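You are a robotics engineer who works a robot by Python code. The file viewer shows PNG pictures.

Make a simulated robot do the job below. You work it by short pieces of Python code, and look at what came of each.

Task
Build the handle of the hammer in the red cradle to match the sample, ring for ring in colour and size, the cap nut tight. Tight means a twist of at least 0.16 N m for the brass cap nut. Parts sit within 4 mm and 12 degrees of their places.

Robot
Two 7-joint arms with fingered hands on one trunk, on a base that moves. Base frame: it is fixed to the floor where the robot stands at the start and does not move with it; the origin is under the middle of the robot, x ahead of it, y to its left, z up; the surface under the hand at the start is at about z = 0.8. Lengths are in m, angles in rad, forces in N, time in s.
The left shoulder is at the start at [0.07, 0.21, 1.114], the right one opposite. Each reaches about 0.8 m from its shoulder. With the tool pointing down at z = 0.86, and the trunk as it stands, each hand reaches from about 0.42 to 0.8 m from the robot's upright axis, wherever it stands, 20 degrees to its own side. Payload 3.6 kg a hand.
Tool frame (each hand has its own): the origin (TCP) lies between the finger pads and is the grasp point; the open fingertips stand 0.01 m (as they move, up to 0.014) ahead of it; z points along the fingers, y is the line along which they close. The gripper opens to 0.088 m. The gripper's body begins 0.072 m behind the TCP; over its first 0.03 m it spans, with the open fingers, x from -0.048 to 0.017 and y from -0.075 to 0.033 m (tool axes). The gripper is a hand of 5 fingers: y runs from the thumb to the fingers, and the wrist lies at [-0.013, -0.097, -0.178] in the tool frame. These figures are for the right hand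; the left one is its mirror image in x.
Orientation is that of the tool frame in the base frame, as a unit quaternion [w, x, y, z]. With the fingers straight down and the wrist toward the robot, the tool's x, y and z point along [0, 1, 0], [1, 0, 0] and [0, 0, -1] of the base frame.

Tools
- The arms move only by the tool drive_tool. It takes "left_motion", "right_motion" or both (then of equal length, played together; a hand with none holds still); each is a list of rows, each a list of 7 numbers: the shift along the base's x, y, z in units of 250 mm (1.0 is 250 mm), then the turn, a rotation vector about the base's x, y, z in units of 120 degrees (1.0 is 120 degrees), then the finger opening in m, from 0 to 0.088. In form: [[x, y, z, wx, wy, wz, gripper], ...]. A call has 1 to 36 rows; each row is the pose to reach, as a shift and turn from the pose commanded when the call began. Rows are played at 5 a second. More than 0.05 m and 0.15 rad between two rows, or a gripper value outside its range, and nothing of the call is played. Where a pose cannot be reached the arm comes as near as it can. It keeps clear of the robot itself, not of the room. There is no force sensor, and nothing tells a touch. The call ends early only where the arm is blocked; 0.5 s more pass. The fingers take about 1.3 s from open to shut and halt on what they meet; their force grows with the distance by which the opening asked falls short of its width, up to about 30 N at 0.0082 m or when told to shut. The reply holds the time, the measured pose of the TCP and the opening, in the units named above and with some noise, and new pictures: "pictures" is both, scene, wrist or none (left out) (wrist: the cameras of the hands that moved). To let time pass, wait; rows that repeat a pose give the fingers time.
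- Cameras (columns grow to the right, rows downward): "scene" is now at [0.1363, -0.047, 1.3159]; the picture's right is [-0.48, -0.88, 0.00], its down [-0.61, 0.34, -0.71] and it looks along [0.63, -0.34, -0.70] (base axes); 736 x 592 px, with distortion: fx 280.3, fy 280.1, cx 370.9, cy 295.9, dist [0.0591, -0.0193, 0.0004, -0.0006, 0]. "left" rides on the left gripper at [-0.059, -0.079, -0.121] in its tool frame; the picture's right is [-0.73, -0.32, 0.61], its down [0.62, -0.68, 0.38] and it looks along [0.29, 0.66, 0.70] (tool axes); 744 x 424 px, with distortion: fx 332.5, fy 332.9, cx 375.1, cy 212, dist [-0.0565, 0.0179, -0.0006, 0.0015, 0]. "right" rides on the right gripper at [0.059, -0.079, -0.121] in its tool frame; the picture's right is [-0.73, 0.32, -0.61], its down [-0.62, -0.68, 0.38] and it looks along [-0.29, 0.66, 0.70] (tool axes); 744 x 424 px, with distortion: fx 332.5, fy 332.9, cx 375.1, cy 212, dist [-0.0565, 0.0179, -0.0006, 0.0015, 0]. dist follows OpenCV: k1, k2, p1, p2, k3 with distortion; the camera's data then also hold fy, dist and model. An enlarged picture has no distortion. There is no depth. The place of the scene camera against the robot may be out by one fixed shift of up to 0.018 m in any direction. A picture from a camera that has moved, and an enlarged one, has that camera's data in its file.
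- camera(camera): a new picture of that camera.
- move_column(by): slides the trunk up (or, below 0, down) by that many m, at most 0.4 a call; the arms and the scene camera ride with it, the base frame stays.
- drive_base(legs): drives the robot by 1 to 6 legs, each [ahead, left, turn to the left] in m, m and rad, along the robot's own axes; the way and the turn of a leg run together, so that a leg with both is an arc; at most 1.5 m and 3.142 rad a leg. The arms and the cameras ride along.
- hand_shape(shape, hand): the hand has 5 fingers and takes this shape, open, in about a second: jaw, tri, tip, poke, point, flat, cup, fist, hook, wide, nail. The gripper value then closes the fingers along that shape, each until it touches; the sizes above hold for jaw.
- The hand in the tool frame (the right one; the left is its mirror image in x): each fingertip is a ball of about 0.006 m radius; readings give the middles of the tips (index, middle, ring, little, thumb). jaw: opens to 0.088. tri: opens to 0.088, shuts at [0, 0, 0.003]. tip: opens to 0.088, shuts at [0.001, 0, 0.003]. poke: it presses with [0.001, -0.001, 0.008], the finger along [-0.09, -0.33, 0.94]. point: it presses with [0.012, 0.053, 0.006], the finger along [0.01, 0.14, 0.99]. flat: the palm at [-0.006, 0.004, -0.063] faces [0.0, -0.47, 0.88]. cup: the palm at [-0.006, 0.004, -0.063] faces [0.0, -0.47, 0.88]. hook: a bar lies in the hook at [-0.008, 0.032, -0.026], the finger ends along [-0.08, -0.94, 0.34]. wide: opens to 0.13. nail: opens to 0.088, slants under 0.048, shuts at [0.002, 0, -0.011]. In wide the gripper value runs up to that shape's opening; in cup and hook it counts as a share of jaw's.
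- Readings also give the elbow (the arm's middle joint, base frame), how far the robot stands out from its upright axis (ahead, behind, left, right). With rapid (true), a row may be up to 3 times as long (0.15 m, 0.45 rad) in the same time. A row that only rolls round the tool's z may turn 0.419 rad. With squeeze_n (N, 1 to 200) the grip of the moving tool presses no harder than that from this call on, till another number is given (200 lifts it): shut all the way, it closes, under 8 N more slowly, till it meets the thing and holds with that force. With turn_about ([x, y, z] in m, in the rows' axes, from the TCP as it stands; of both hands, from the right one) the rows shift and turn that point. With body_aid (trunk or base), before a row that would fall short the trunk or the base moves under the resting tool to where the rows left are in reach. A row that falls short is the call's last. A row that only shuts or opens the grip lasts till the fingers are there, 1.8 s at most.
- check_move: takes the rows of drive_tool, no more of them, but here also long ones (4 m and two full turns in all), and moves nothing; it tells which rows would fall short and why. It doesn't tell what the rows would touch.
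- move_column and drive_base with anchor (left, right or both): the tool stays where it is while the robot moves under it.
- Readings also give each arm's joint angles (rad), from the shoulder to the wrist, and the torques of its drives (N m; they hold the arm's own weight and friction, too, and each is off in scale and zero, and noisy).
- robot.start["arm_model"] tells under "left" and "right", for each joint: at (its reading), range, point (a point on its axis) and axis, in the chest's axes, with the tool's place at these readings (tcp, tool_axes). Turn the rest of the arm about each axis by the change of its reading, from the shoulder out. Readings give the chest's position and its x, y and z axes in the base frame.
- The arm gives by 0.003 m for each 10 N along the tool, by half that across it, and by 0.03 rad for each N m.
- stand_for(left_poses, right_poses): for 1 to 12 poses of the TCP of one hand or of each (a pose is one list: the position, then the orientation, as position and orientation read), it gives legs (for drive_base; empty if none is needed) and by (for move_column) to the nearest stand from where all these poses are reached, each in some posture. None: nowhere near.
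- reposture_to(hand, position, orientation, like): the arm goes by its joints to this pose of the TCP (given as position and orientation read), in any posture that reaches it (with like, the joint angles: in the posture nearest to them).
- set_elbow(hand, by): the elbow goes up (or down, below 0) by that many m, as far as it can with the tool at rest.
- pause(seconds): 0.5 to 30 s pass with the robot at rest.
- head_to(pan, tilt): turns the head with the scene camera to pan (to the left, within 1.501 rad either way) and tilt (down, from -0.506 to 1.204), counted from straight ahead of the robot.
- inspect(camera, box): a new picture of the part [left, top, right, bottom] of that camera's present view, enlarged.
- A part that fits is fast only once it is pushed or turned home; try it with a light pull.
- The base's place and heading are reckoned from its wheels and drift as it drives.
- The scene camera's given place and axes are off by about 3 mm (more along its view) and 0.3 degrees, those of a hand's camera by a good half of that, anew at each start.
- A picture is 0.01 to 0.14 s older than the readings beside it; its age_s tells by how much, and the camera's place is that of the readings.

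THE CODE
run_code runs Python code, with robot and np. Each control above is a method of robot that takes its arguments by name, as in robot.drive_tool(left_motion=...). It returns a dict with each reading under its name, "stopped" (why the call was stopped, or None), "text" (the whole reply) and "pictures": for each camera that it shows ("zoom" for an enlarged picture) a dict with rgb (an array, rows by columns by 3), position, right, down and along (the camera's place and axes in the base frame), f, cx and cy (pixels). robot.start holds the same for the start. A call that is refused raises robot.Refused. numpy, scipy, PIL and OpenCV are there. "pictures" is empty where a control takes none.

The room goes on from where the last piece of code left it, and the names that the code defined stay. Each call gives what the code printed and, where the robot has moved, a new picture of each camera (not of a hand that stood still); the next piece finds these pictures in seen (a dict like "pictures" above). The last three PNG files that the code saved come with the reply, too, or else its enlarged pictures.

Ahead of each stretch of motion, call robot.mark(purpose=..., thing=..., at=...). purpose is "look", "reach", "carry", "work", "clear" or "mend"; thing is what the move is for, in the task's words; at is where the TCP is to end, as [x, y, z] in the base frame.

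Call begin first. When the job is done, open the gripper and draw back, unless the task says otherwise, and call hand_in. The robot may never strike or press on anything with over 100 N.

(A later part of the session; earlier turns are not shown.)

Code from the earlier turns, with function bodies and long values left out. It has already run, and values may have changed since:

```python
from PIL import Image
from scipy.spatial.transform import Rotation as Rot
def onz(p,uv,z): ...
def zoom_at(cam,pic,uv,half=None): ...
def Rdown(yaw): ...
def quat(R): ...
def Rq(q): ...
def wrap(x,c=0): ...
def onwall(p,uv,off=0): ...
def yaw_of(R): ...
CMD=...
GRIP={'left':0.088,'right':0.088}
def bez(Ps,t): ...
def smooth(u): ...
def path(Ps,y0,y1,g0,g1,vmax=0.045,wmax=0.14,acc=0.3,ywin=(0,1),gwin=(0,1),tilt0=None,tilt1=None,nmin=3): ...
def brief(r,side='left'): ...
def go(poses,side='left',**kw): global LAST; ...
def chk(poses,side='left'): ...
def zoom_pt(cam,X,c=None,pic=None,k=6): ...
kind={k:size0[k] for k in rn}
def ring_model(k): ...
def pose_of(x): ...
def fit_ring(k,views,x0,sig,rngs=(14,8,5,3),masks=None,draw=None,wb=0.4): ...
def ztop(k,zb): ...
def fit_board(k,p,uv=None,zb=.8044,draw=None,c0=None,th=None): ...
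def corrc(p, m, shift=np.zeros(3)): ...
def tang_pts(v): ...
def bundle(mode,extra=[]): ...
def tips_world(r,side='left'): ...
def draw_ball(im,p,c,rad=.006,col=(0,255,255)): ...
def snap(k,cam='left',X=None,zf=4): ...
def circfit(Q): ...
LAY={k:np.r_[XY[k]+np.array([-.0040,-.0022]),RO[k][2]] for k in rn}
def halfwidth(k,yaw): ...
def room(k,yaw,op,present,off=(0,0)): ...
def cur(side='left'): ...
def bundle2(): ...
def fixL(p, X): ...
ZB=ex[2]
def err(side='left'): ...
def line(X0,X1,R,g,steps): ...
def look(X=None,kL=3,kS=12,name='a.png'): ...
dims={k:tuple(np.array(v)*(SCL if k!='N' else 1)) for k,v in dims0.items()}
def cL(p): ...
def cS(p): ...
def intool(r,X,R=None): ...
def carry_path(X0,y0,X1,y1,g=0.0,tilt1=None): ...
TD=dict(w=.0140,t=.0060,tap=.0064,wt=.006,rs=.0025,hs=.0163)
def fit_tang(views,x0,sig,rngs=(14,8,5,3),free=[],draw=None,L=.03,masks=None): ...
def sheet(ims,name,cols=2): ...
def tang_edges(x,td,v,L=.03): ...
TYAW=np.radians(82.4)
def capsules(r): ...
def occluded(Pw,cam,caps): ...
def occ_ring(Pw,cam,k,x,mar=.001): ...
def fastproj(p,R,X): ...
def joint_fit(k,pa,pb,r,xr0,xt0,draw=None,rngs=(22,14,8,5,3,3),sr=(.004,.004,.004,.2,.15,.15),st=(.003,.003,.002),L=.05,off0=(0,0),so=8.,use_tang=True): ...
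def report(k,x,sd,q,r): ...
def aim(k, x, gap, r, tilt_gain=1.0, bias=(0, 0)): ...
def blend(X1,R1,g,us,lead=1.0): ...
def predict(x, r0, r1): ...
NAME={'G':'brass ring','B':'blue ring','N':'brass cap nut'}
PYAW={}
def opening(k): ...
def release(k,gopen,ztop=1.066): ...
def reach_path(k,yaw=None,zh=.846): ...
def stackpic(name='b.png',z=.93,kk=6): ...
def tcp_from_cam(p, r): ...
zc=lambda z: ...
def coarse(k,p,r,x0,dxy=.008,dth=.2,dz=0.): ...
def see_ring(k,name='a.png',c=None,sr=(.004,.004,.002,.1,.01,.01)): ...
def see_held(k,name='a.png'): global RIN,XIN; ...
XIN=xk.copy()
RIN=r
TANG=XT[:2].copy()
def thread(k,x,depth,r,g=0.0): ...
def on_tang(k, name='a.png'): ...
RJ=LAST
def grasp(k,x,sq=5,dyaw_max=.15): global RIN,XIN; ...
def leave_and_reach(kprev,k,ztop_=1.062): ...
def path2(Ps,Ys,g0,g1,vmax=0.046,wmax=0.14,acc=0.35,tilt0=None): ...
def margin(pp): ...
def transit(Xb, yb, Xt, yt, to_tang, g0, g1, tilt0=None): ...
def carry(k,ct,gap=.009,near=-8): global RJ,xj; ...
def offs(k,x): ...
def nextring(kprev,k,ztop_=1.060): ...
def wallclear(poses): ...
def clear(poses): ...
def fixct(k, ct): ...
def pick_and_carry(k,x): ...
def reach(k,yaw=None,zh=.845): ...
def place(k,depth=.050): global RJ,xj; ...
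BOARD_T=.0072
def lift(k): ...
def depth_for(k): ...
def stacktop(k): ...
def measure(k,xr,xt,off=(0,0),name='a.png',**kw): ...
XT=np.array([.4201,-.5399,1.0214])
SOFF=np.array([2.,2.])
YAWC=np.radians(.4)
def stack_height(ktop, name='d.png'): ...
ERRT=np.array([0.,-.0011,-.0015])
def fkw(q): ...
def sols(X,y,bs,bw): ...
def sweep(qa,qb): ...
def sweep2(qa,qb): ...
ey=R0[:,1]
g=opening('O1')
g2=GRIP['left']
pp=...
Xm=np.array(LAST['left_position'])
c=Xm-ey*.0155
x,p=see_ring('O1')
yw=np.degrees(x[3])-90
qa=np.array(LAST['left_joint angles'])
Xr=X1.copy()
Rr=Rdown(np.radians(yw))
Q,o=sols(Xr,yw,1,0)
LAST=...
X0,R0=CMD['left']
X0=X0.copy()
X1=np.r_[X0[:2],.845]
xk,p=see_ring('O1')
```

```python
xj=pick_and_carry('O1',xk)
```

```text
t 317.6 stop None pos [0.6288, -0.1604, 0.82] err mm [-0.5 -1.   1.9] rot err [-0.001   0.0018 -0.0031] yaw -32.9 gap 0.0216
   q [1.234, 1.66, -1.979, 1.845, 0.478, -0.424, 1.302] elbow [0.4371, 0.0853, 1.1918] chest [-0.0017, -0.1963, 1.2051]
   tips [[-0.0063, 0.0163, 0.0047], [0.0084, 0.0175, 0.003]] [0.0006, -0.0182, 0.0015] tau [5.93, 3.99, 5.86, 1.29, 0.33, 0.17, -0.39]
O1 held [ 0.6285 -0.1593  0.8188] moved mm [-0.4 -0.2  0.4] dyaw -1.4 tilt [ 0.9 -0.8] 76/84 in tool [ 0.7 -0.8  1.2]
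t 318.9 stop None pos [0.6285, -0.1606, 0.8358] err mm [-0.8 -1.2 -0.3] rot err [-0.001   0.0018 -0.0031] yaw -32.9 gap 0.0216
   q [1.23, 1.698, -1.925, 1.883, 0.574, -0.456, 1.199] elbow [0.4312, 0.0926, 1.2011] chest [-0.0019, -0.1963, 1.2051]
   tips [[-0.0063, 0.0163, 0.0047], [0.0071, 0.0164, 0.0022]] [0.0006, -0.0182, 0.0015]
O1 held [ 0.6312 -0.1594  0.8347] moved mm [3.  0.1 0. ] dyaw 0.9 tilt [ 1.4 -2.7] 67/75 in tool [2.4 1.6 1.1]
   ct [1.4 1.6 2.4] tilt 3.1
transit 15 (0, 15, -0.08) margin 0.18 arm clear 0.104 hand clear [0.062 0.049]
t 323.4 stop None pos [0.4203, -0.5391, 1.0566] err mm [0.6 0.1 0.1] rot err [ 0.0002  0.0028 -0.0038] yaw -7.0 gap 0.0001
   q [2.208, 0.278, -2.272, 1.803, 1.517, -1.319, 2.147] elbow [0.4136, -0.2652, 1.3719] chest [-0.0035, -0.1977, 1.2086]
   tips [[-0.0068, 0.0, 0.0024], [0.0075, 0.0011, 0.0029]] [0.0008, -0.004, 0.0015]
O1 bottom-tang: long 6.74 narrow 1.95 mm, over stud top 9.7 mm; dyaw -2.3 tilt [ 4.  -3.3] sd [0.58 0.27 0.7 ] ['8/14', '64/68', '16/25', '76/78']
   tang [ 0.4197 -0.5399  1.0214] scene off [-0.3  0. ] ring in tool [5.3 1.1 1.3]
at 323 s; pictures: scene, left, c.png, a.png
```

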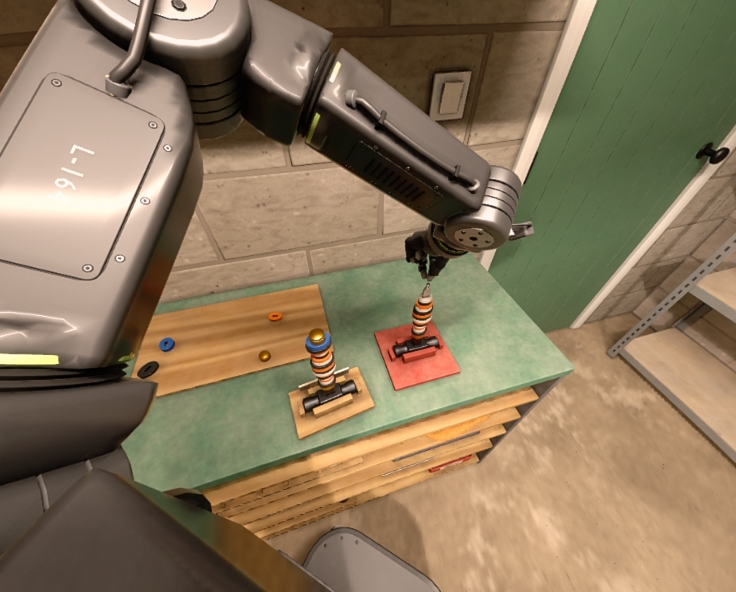

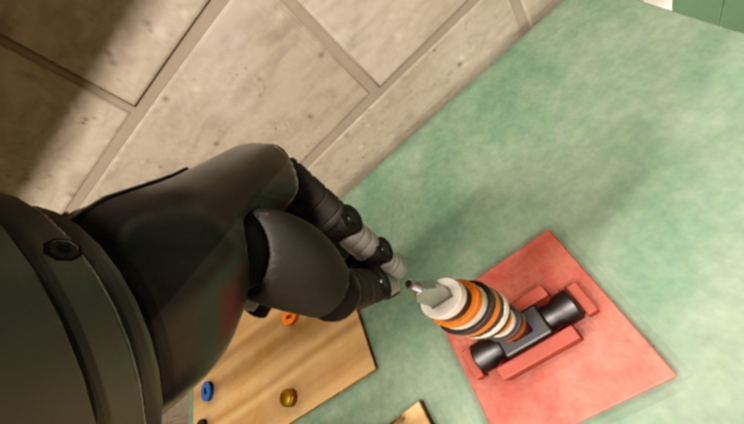

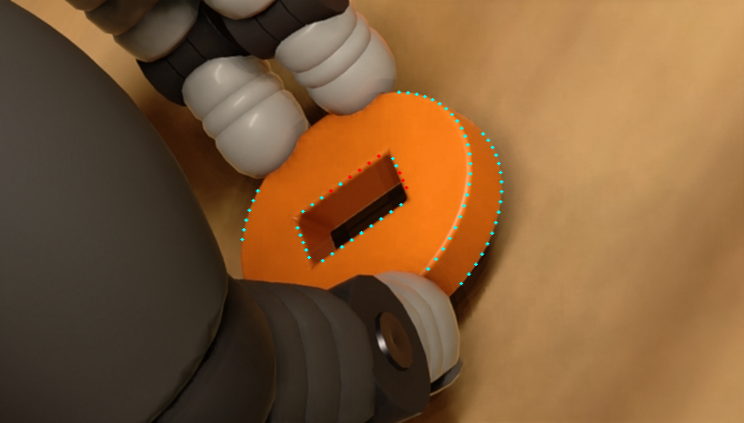

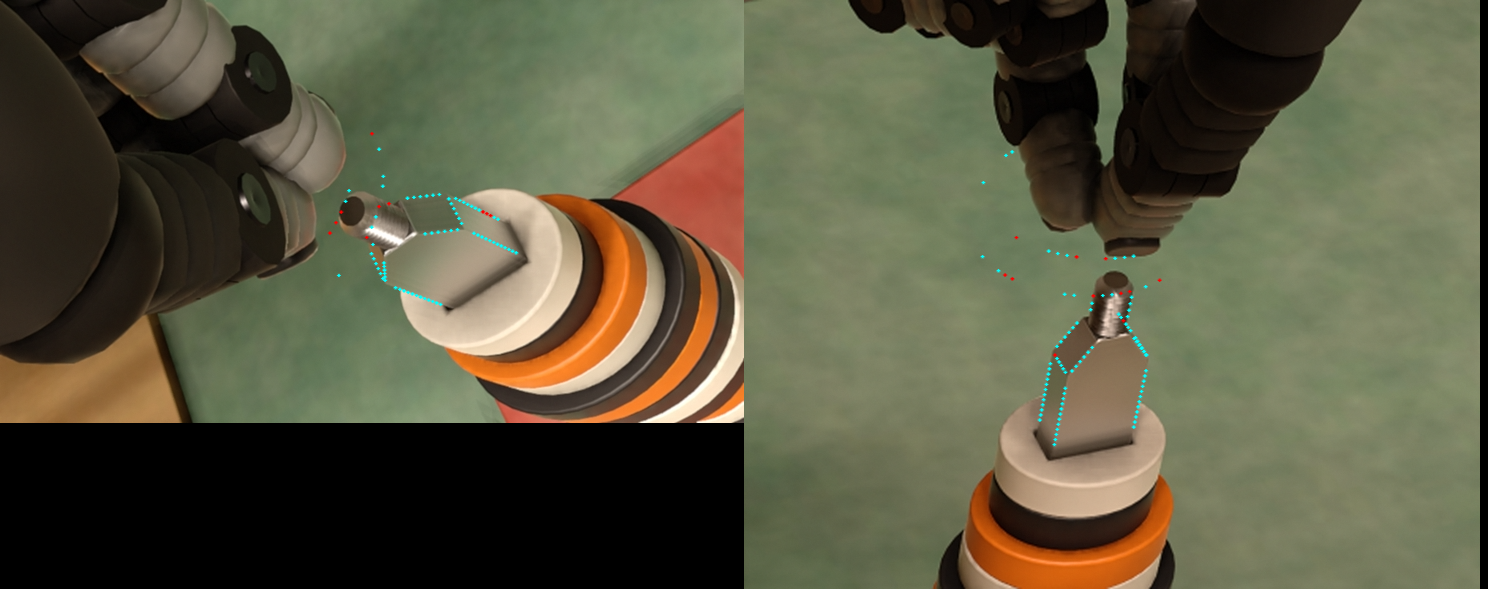

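```python
ps=robot.camera(camera='scene')['pictures']['scene']; c=onz(cS(ps),(275,316),.8194); print(c)
b=zoom_at('scene',ps,(275,316),(736/24,592/24)); Image.fromarray(b['rgb']).save('a.png')
b2=zoom_at('scene',ps,(240,345),(736/6,592/6)); Image.fromarray(b2['rgb']).save('b.png')
a=zoom_pt('left',c,None,None,6); Image.fromarray(a['rgb']).save('c.png')
```

```text
[ 0.6629 -0.2531  0.8194]
at 323 s; pictures: a.png, b.png, c.png
```

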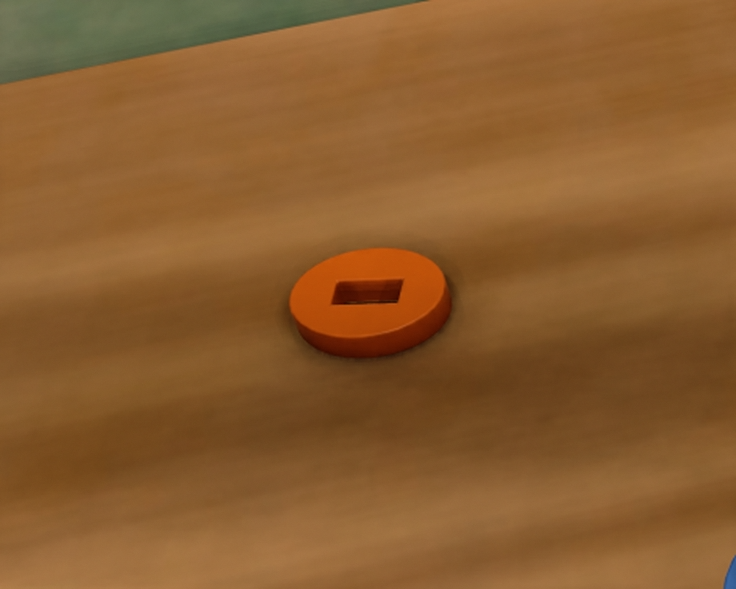

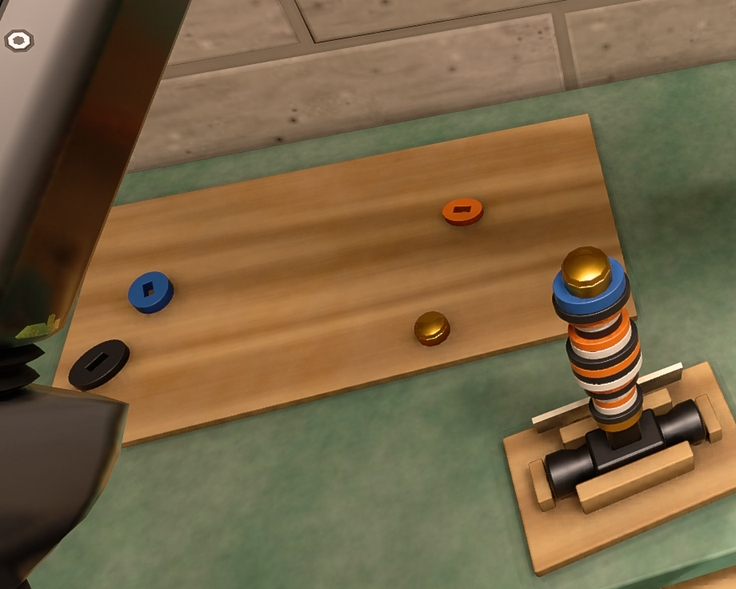

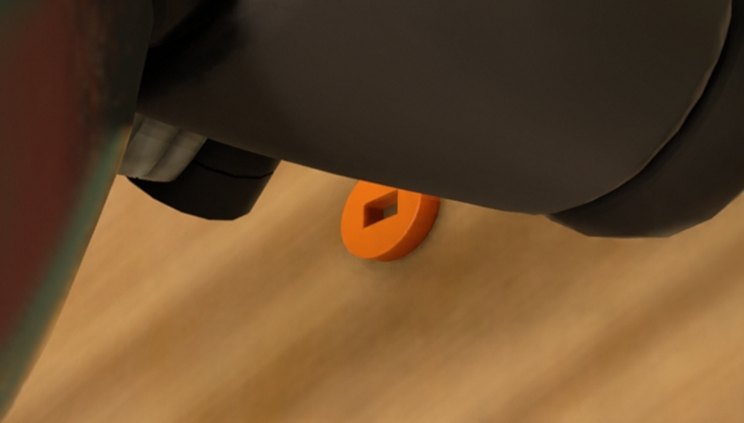

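```python
pb=cS(b); c=onz(pb,(370,293),.8190); p1=onz(pb,(332,304),.819); p2=onz(pb,(398,303),.819); th=np.arctan2(*(p1-p2)[[1,0]]); print(c,np.degrees(th))
dr=[]; x,e=fit_ring('O1',[pb],[*c,th,0,0],[.005,.005,.0005,.2,.002,.002],draw=dr); print(x,np.degrees(x[3]),e); Image.fromarray(dr[0]).save('a.png')
LAY['O1']=np.array([x[0],x[1],x[3]]); PYAW['O1']=np.degrees(x[3])-90; print(PYAW['O1'])
for z in (.86,.845,.819):
    for bs in (0,1):
        Q,o=sols([x[0],x[1],z],PYAW['O1'],bs,0)
        for i in range(8,20):
            if o['ms'][bs][i]>0 and Q[i,0]>.5: print(z,bs,i*5,Q[i].round(2))
```

```text
[ 0.6631 -0.254   0.819 ] 67.1053768227507
[ 0.664  -0.2534  0.8189  1.1941 -0.      0.0001] 68.41489159056727 [0.27]
-21.585108409432735
0.86 0 65 [ 1.73  1.37 -2.32  1.77  0.67 -0.72  1.45]
0.86 0 70 [ 1.41  1.41 -1.95  1.77  0.68 -0.77  1.37]
0.86 0 75 [ 0.99  1.42 -1.47  1.77  0.68 -0.81  1.3 ]
0.86 0 80 [ 0.59  1.4  -1.03  1.77  0.67 -0.85  1.23]
0.845 0 60 [ 1.78  1.32 -2.45  1.74  0.62 -0.67  1.56]
0.845 0 65 [ 1.57  1.37 -2.18  1.74  0.63 -0.71  1.47]
0.845 0 70 [ 1.25  1.39 -1.82  1.74  0.64 -0.75  1.39]
0.845 0 75 [ 0.88  1.4  -1.39  1.74  0.64 -0.79  1.31]
0.845 0 80 [ 0.55  1.37 -1.01  1.74  0.64 -0.83  1.24]
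0.819 0 55 [ 1.7   1.26 -2.47  1.69  0.54 -0.62  1.69]
0.819 0 60 [ 1.54  1.3  -2.25  1.69  0.56 -0.65  1.6 ]
0.819 0 65 [ 1.32  1.34 -1.98  1.69  0.57 -0.69  1.51]
0.819 0 70 [ 1.05  1.35 -1.65  1.69  0.58 -0.72  1.42]
0.819 0 75 [ 0.76  1.35 -1.31  1.69  0.59 -0.76  1.34]
0.819 0 80 [ 0.51  1.32 -1.01  1.69  0.59 -0.8   1.26]
at 323 s; pictures: a.png
```

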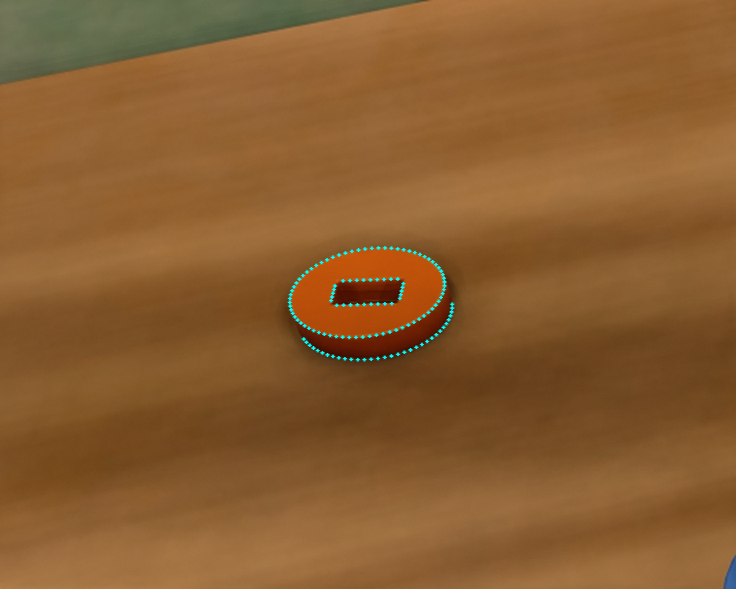

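```python
def reach(k,yaw=None,zh=.845,purpose='reach'):
    X0,y0=cur(); y0=wrap(y0,-1.0); tl=Rot.from_matrix(Rdown(y0).T@CMD['left'][1]).as_rotvec()
    pp=transit(np.r_[LAY[k][:2]+[.0005,.003],zh],np.radians(PYAW[k] if yaw is None else yaw),X0,y0,False,GRIP['left'],opening(k),tl)
    if pp is None: return None
    robot.mark(purpose=purpose,thing=NAME[k],at=[*map(float,LAY[k][:2]),0.819])
    go(pp); x,p=see_ring(k); stackpic(); return x
xk=reach('O1',purpose='mend')
```

```text
transit 14 (0, 15, 0) margin 0.18 arm clear 0.124 hand clear [0.102 0.026]
t 327.4 stop None pos [0.6643, -0.2491, 0.8448] err mm [-0.2  1.3 -0.2] rot err [-0.0006  0.0044 -0.0003] yaw -21.6 gap 0.038
   q [1.574, 1.4, -2.18, 1.756, 0.644, -0.707, 1.447] elbow [0.4802, 0.0178, 1.1902] chest [-0.0018, -0.1972, 1.2064]
O1 seen [ 0.6658 -0.2525  0.8196] vs plan mm [1.8 1.  0.2] dyaw 0.6 tilt [ 0.1 -0. ] 114/119 in tool [-2.5  2.7 25.2]
at 327 s; pictures: scene, left, a.png, b.png
```

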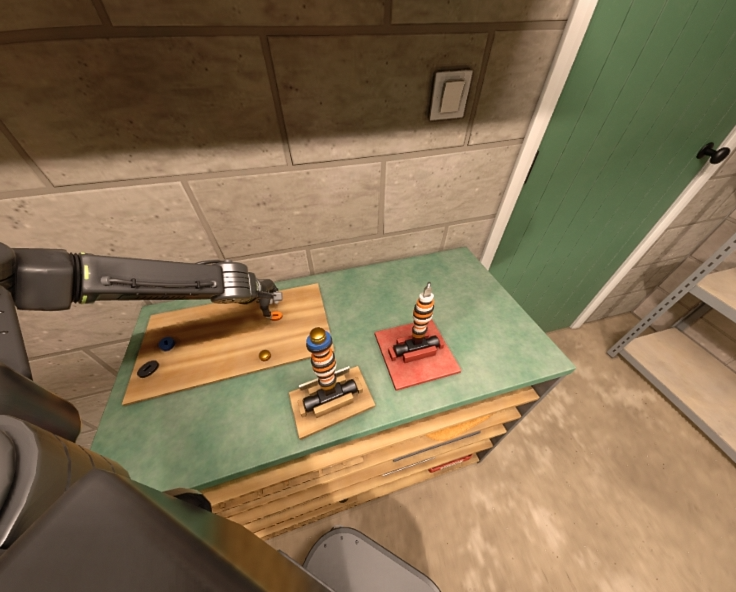

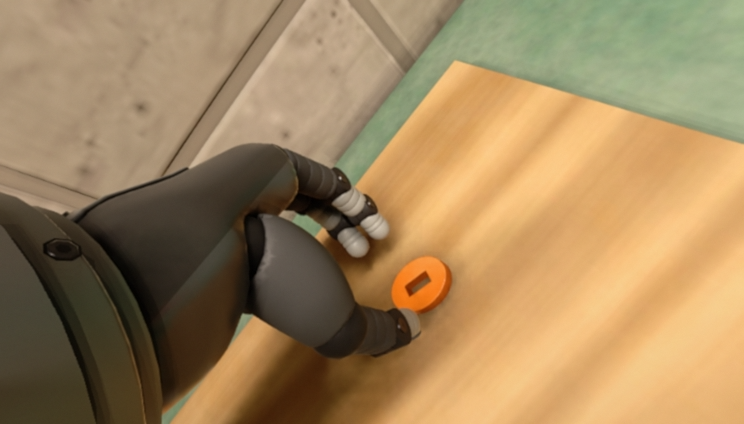

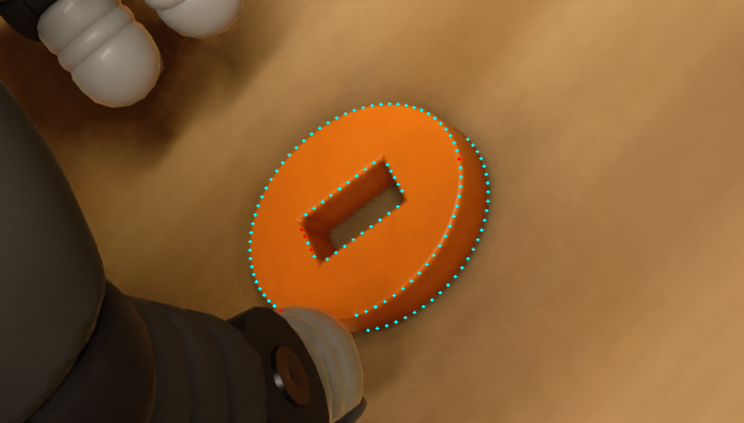

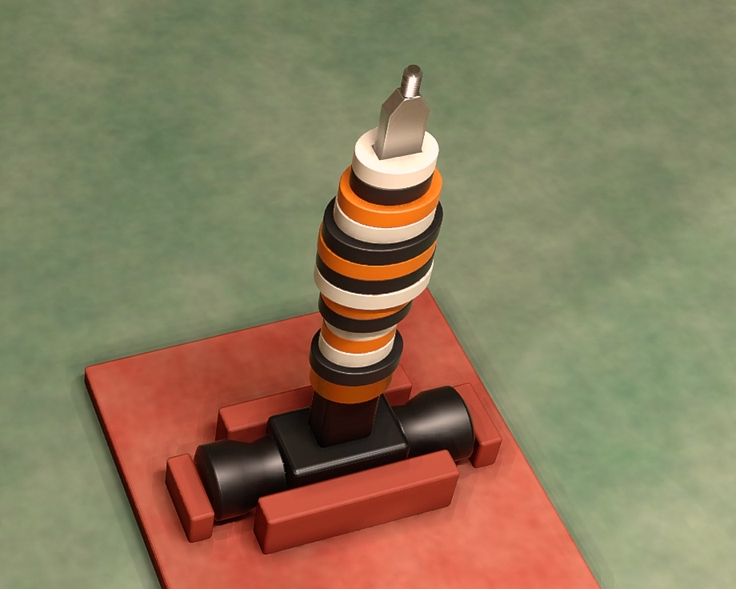

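```python
def descend(k,x,dyaw_max=.15,extra=0.0,tilt=0.0):
    global XIN,RIN
    h=dims[kind[k]][2]; X0,R0=CMD['left']; Xm=np.array(LAST['left_position'])
    pic=robot.camera(camera='left')['pictures']['left']; Xm=.25*Xm+.75*tcp_from_cam(pic,LAST)
    c=np.array(x[:3]); zc=.7*c[2]+.3*(ztop(k,ZB)-.0007); v=c-cL(pic)['position']; c=c+v*(zc-c[2])/v[2]
    tgt=np.r_[c[:2],c[2]-h+BOARD_T-extra]; X1=X0+tgt-Xm
    dy=np.clip(wrap(2*(x[3]-np.pi/2-yaw_of(Rq(LAST['left_orientation']))))/2,-dyaw_max,dyaw_max); R1=Rot.from_rotvec([0,0,dy]).as_matrix()@R0@Rot.from_rotvec([tilt,0,0]).as_matrix()
    r=go(blend(X1,R1,GRIP['left'],[.3,.62,.85,1.0],1.5)); print('   tips',r['left_fingertips'][:2],r['left_fingertips'][4],'tau',r['left_joint torques'])
    XIN=np.r_[c,x[3],0,0]; RIN=r; return c
def inhand(k,name='a.png'):
    x,p=see_ring(k,name,c=XIN[:3].copy()); pic=robot.camera(camera='left')['pictures']['left']
    ct=Rq(LAST['left_orientation']).T@(x[:3]-tcp_from_cam(pic,LAST)); print('   ring top in tool (camera)',(ct*1e3).round(1)); return x,ct
# which sign of a turn about tool x lowers the thumb (y<0)?
print((Rdown(0)@Rot.from_rotvec([-.03,0,0]).as_matrix()@np.array([0,-.02,0])))
print(LAST['left_joint torques'])
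c=descend('O1',xk,tilt=-.03); x,ct=inhand('O1'); a,b=look(kL=4,kS=16,name='b.png')
```

```text
[-0.02    0.     -0.0006]
[9.2, -0.8, 6.42, 0.98, 0.11, 0.03, -0.31]
t 328.7 stop None pos [0.665, -0.253, 0.819] err mm [-0.3  0.6  1.3] rot err [-0.0011  0.0029  0.0004] yaw -20.9 gap 0.0384
   q [1.475, 1.344, -2.171, 1.71, 0.496, -0.672, 1.627] elbow [0.4864, 0.0052, 1.182] chest [-0.0023, -0.1971, 1.2065]
   tips [[-0.0079, 0.0251, 0.0031], [0.0079, 0.0252, 0.0035]] [0.0002, -0.025, 0.0014] tau [9.05, -0.02, 5.44, 1.21, 0.36, 0.07, -0.31]
O1 seen [ 0.6645 -0.2516  0.819 ] vs plan mm [-1.4  0.8 -0.4] dyaw 0.8 tilt [0.2 0. ] 105/108 in tool [ 1.1 -0.9  0. ]
   ring top in tool (camera) [-0.3 -0.3  0.5]
at 329 s; pictures: scene, left, a.png, b.png
```

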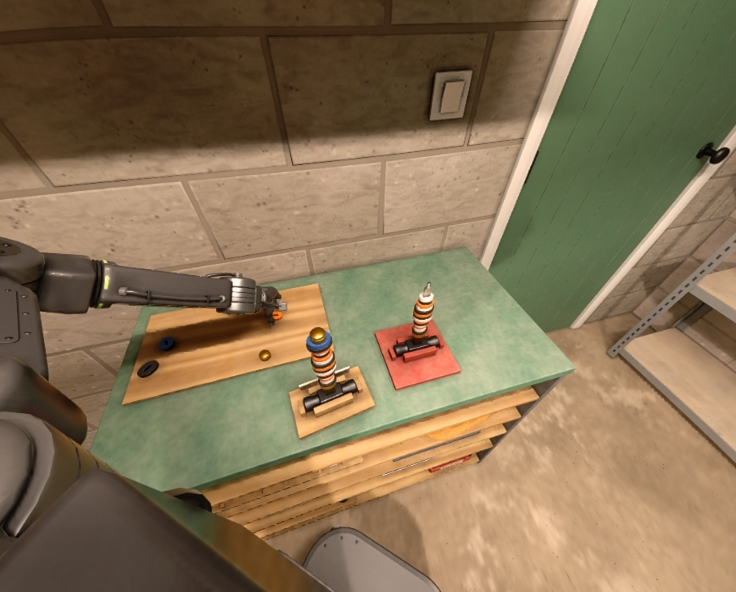

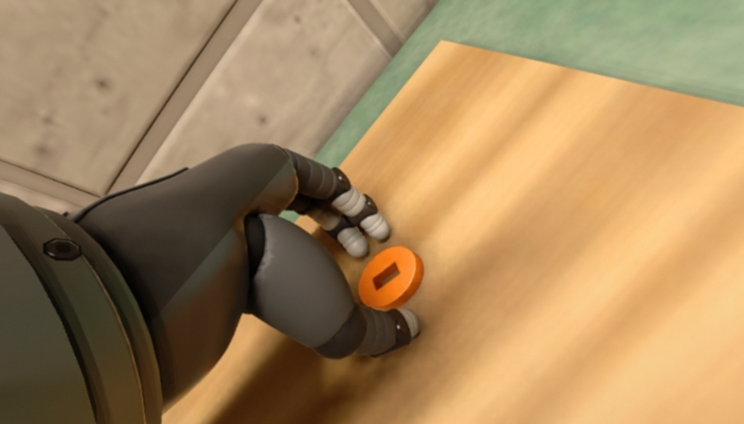

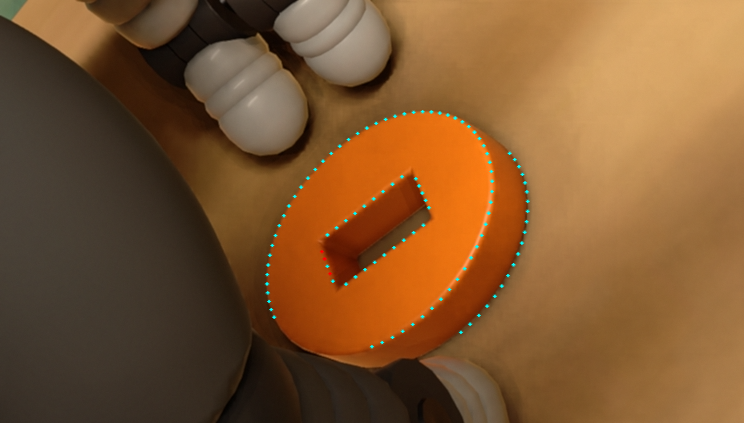

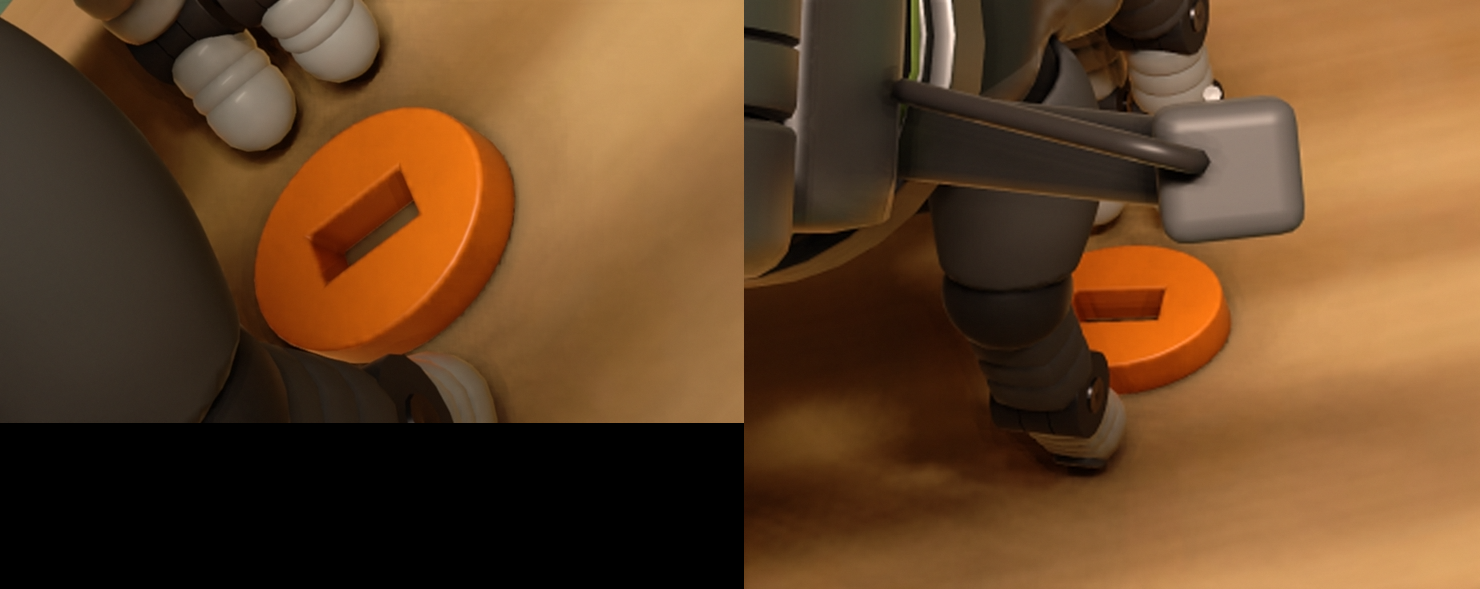

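```python
XIN=np.r_[x[:4],0,0]; RIN=LAST
X1,R1=CMD['left']; r=go([(X1,R1,0.0)],squeeze_n=5); print('   tips',r['left_fingertips'][:2],r['left_fingertips'][4]); RIN=r
see_held('O1')
ct,ok=lift('O1'); print(ok)
a,b=look(kL=5,kS=16,name='b.png')
```

```text
t 330.6 stop None pos [0.6639, -0.2523, 0.819] err mm [-1.4  1.3  1.3] rot err [-0.0006  0.0057  0.0032] yaw -20.8 gap 0.0172
   q [1.475, 1.342, -2.171, 1.71, 0.501, -0.674, 1.623] elbow [0.4882, 0.0034, 1.1796] chest [-0.0055, -0.1969, 1.2058]
   tips [[-0.0073, 0.0126, 0.0041], [0.0076, 0.0129, 0.0032]] [0.0005, -0.022, 0.0025]
O1 held [ 0.6625 -0.2502  0.818 ] moved mm [-2.   1.4 -1. ] dyaw 0.7 tilt [ 0.4 -0.2] 75/78 in tool [ 1.4 -2.1  1. ]
t 331.9 stop None pos [0.6652, -0.2543, 0.8356] err mm [-0.1 -0.7 -0.1] rot err [-0.0039  0.0034  0.0032] yaw -20.8 gap 0.0171
   q [1.513, 1.375, -2.154, 1.747, 0.546, -0.707, 1.557] elbow [0.4815, 0.0124, 1.1877] chest [-0.0024, -0.1962, 1.2053]
   tips [[-0.0072, 0.0133, 0.0043], [0.0076, 0.0135, 0.0039]] [-0.0002, -0.0213, 0.0031]
O1 held [ 0.6654 -0.2521  0.8347] moved mm [1.6 0.1 0.1] dyaw 0.5 tilt [ 1.6 -0.8] 71/77 in tool [ 2.1 -0.6  0.9]
   ct [ 1.  -1.7  2. ] tilt 1.8
True
at 332 s; pictures: scene, left, a.png, c.png, b.png
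```

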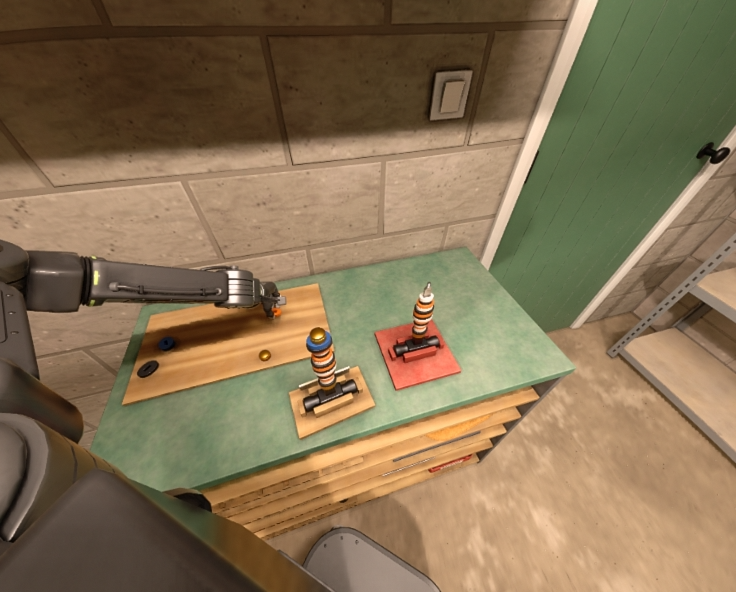

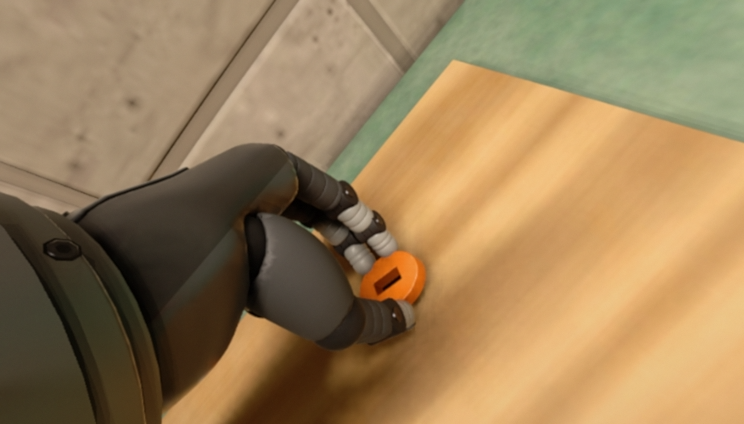

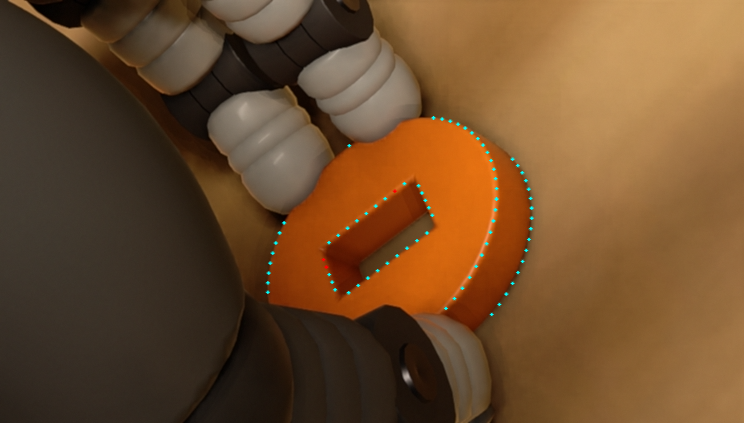

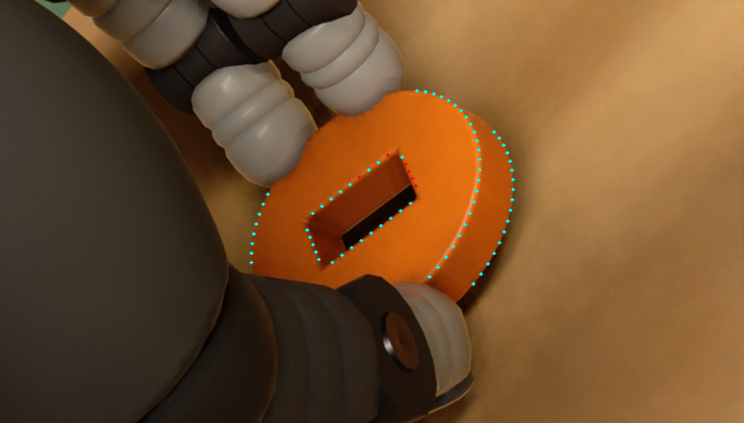

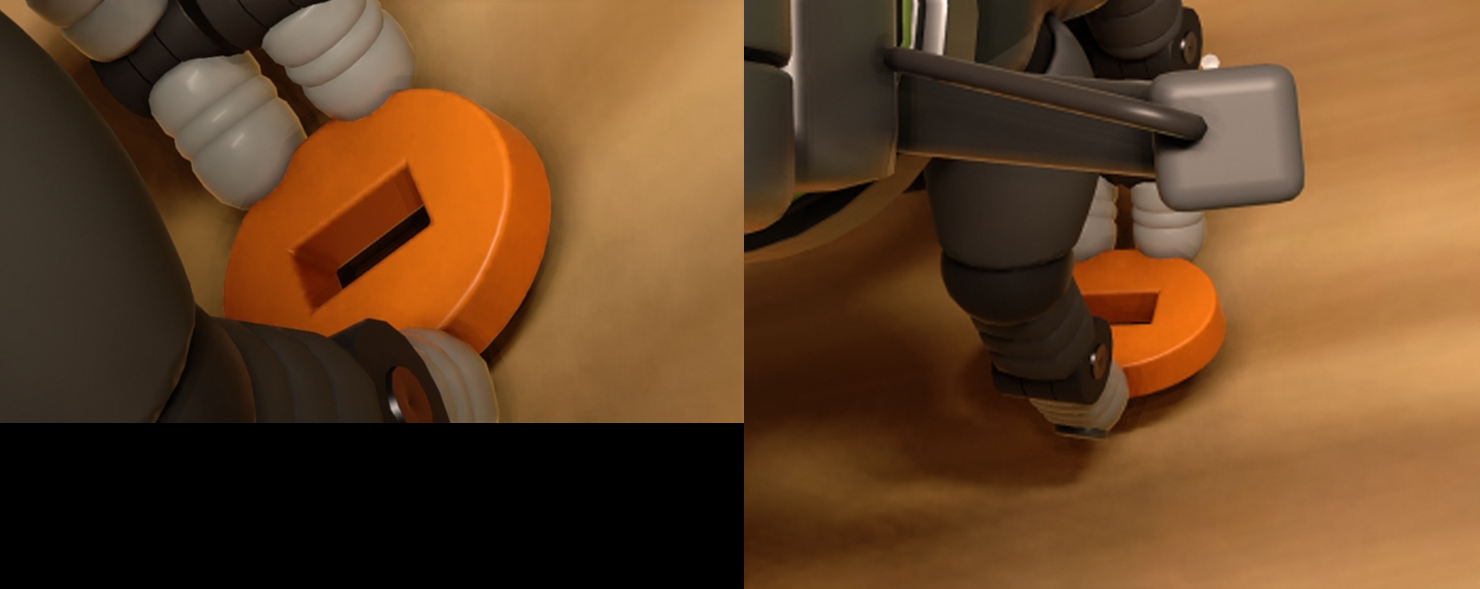

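```python
def heldpic(k=5):
    X=np.array(LAST['left_position']); pic=robot.camera(camera='left')['pictures']['left']
    return robot.inspect(camera='left',box=[330,235,454,306])['pictures']['zoom']['rgb']
i0=heldpic(); r=robot.pause(seconds=2.0); LAST=r; i1=heldpic(); brief(r); print(r['left_fingertips'][:2],r['left_fingertips'][4])
d=np.clip(128+2*(i1.astype(int)-i0),0,255).astype(np.uint8)
Image.fromarray(np.vstack([np.hstack([i0,i1]),np.hstack([d,d*0])])).save('a.png')
see_held('O1','c.png')
```

```text
t 333.9 stop None pos [0.6653, -0.2542, 0.8356] err mm [ 0.  -0.6 -0.1] rot err [-0.0012  0.0029  0.0032] yaw -20.8 gap 0.0171
   q [1.513, 1.375, -2.154, 1.747, 0.546, -0.707, 1.557] elbow [0.4815, 0.0124, 1.1877] chest [-0.0024, -0.1962, 1.2053]
[[-0.0072, 0.0133, 0.0043], [0.0076, 0.0135, 0.0039]] [-0.0002, -0.0213, 0.0031]
O1 held [ 0.6655 -0.252   0.8347] moved mm [ 0.   0.1 -0. ] dyaw 0.4 tilt [ 1.9 -0.9] 71/77 in tool [ 2.1 -0.6  0.9]
at 334 s; pictures: scene, a.png, c.png
```

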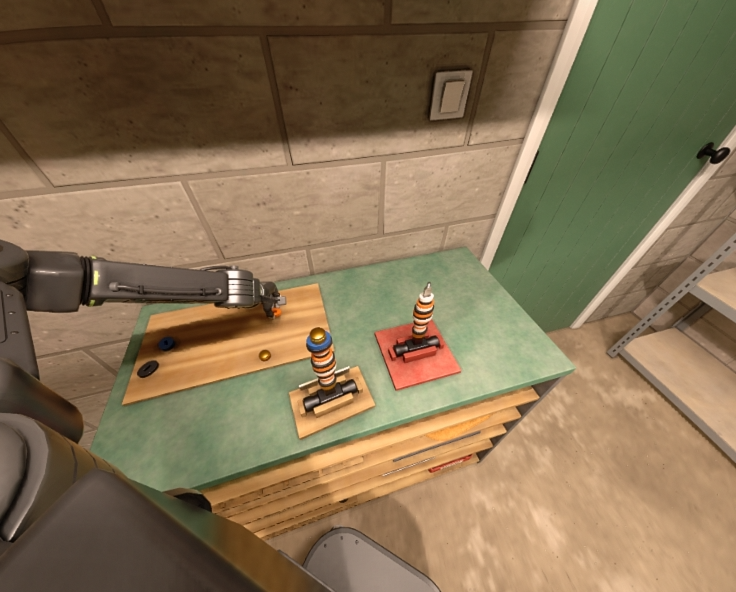

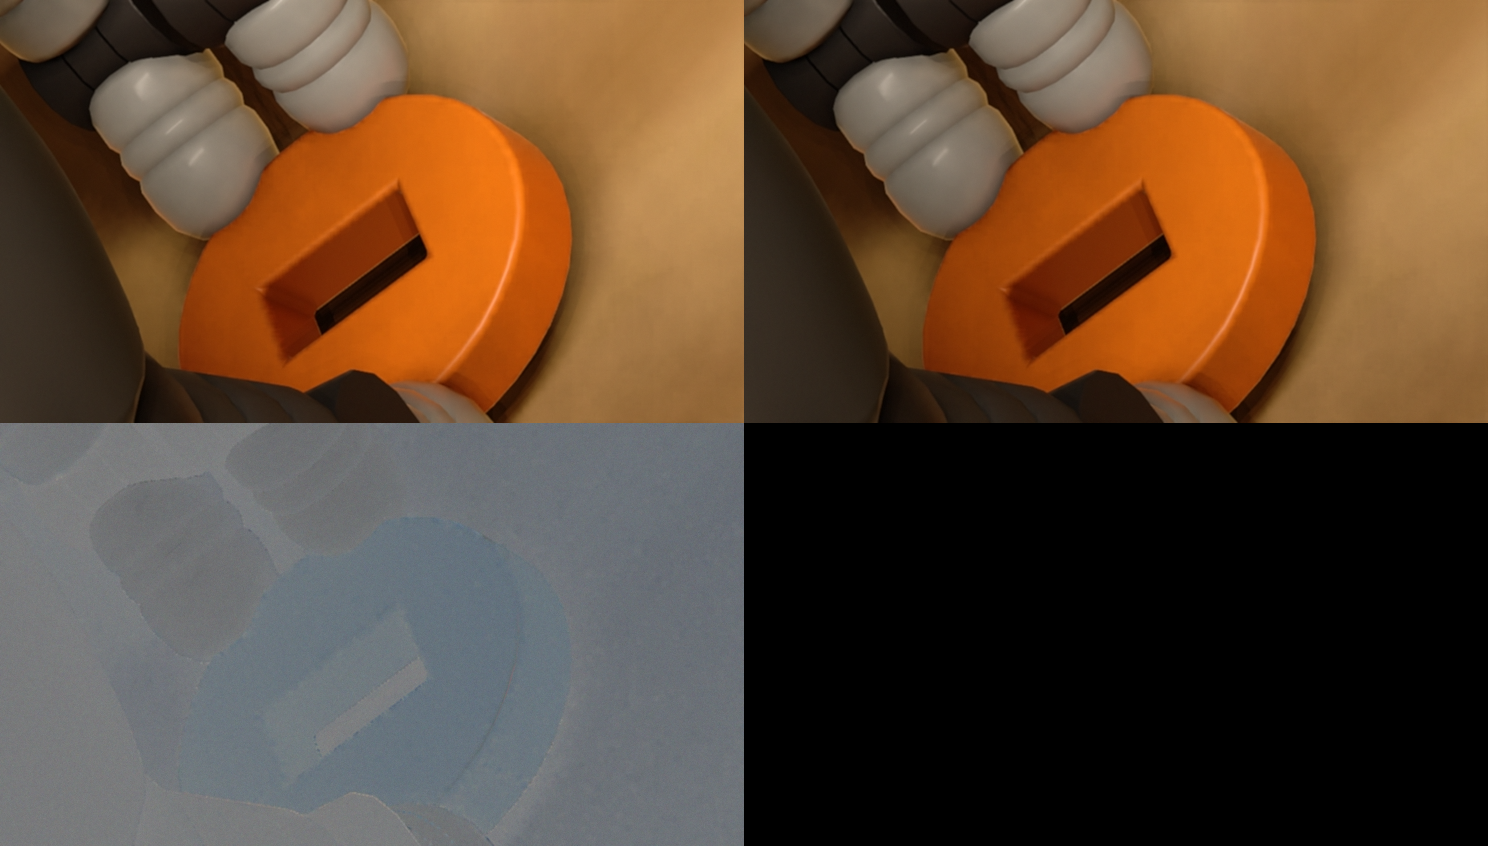

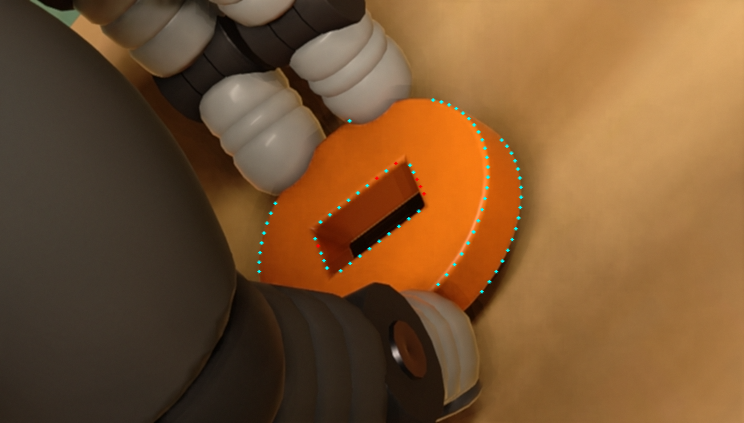

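```python
def carry(k,ct,gap=.009,near=-8):
    global xj,RJ
    X0,y0=cur(); y0=wrap(y0,-1.0); R0=CMD['left'][1]; h=dims[kind[k]][2]; T=Rdown(y0).T@R0
    y1=np.radians(near)+wrap(2*(y0+TYAW-XIN[3]-np.radians(near)))/2+YAWC
    X1=XT+[0,0,TD['hs']+gap+h]-Rdown(y1)@T@ct-ERRT
    pp=transit(X0,y0,X1,y1,True,0,0)
    if pp is None: return None
    pp=[(X,R@T,g_) for X,R,g_ in pp]; print(chk(pp))
    r=go(pp); print('   tips',r['left_fingertips'][:2],r['left_fingertips'][4])
    xp=predict(XIN,RIN,r); xp[:3]=np.array(r['left_position'])+Rq(r['left_orientation'])@ct
    a=zoom_pt('left',xp[:3],None,None,4); xp=coarse(k,cL(a),r,xp,.005)
    xj=measure(k,xp,XT,SOFF,st=(.002,.002,.0012),sr=(.003,.003,.002,.15,.2,.2)); RJ=r
    return xj
robot.mark(purpose='carry',thing=NAME['O1'],at=[*map(float,TANG),1.007])
xj=carry('O1',fixct('O1',ct))
```

```text
transit 14 (0, 15, -0.08) margin 0.19 arm clear 0.101 hand clear [0.09  0.049]
every row is in reach
t 338.1 stop None pos [0.4231, -0.5386, 1.0575] err mm [0.3 0.8 1. ] rot err [-0.0006 -0.0012  0.0011] yaw -8.9 gap 0.0177
   q [2.26, 0.241, -2.342, 1.827, 1.513, -1.248, 2.154] elbow [0.3995, -0.2692, 1.3819] chest [-0.0044, -0.1991, 1.2085]
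   tips [[-0.0089, 0.0136, 0.0023], [0.007, 0.0134, 0.0034]] [-0.0002, -0.0213, 0.0031]
O1 bottom-tang: long 0.91 narrow -0.16 mm, over stud top 11.4 mm; dyaw -1.1 tilt [-1.2  1.6] sd [0.16 0.09 0.21] ['69/81', '58/64', '55/66', '74/77']
   tang [ 0.4214 -0.5403  1.021 ] scene off [4.2 4.8] ring in tool [-0.8 -1.5  1. ]
at 338 s; pictures: scene, left, a.png
```

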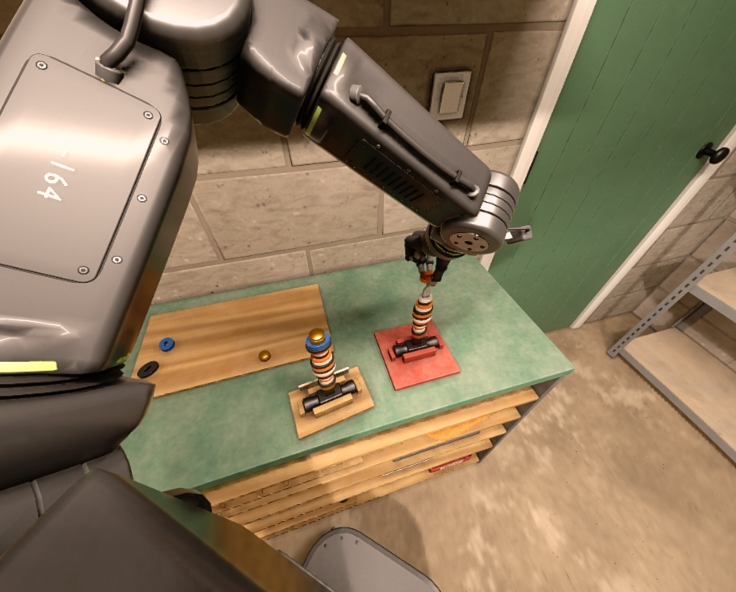

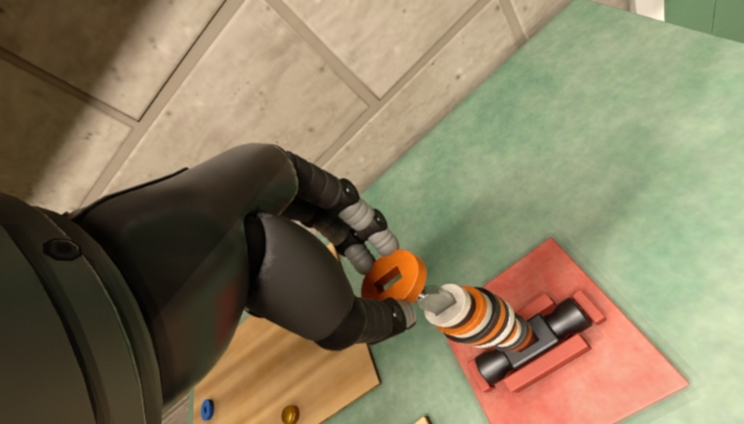

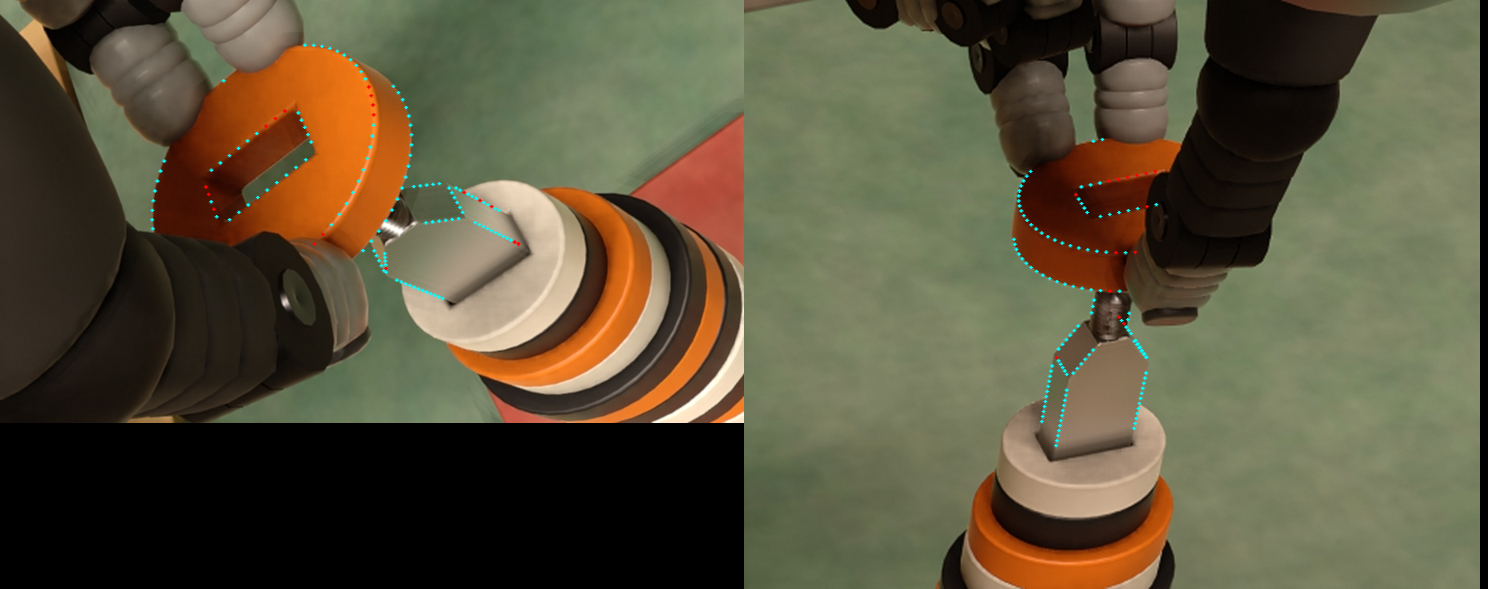

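```python
print(depth_for('O1'))
ok=place('O1',depth_for('O1')); print(ok)
```

```text
0.031171868670317796
t 340.3 stop None pos [0.4222, -0.5393, 1.0148] err mm [-0.6  1.   0.9] rot err [ 0.002  -0.0013  0.0012] yaw -7.9 gap 0.0179
   q [2.168, 0.211, -2.372, 1.813, 1.443, -1.225, 2.244] elbow [0.4073, -0.2878, 1.3618] chest [-0.0046, -0.1992, 1.2085]
   tips [[-0.0089, 0.0136, 0.0023], [0.007, 0.0134, 0.0034]] [-0.0002, -0.0213, 0.0031] dtau [ 0.7  -0.76  0.05  0.77  0.01 -0.11  0.08]
O1 bottom-tang: long -0.40 narrow 0.39 mm, over stud top -31.2 mm; dyaw -0.2 tilt [-0.9  1.1] sd [0.21 0.12 0.3 ] ['65/83', '52/56', '56/67', '35/44']
   tang [ 0.4209 -0.5394  1.0214] scene off [4.8 3.3] ring in tool [-0.6 -0.7  0.4]
True
at 340 s; pictures: scene, left, c.png
```

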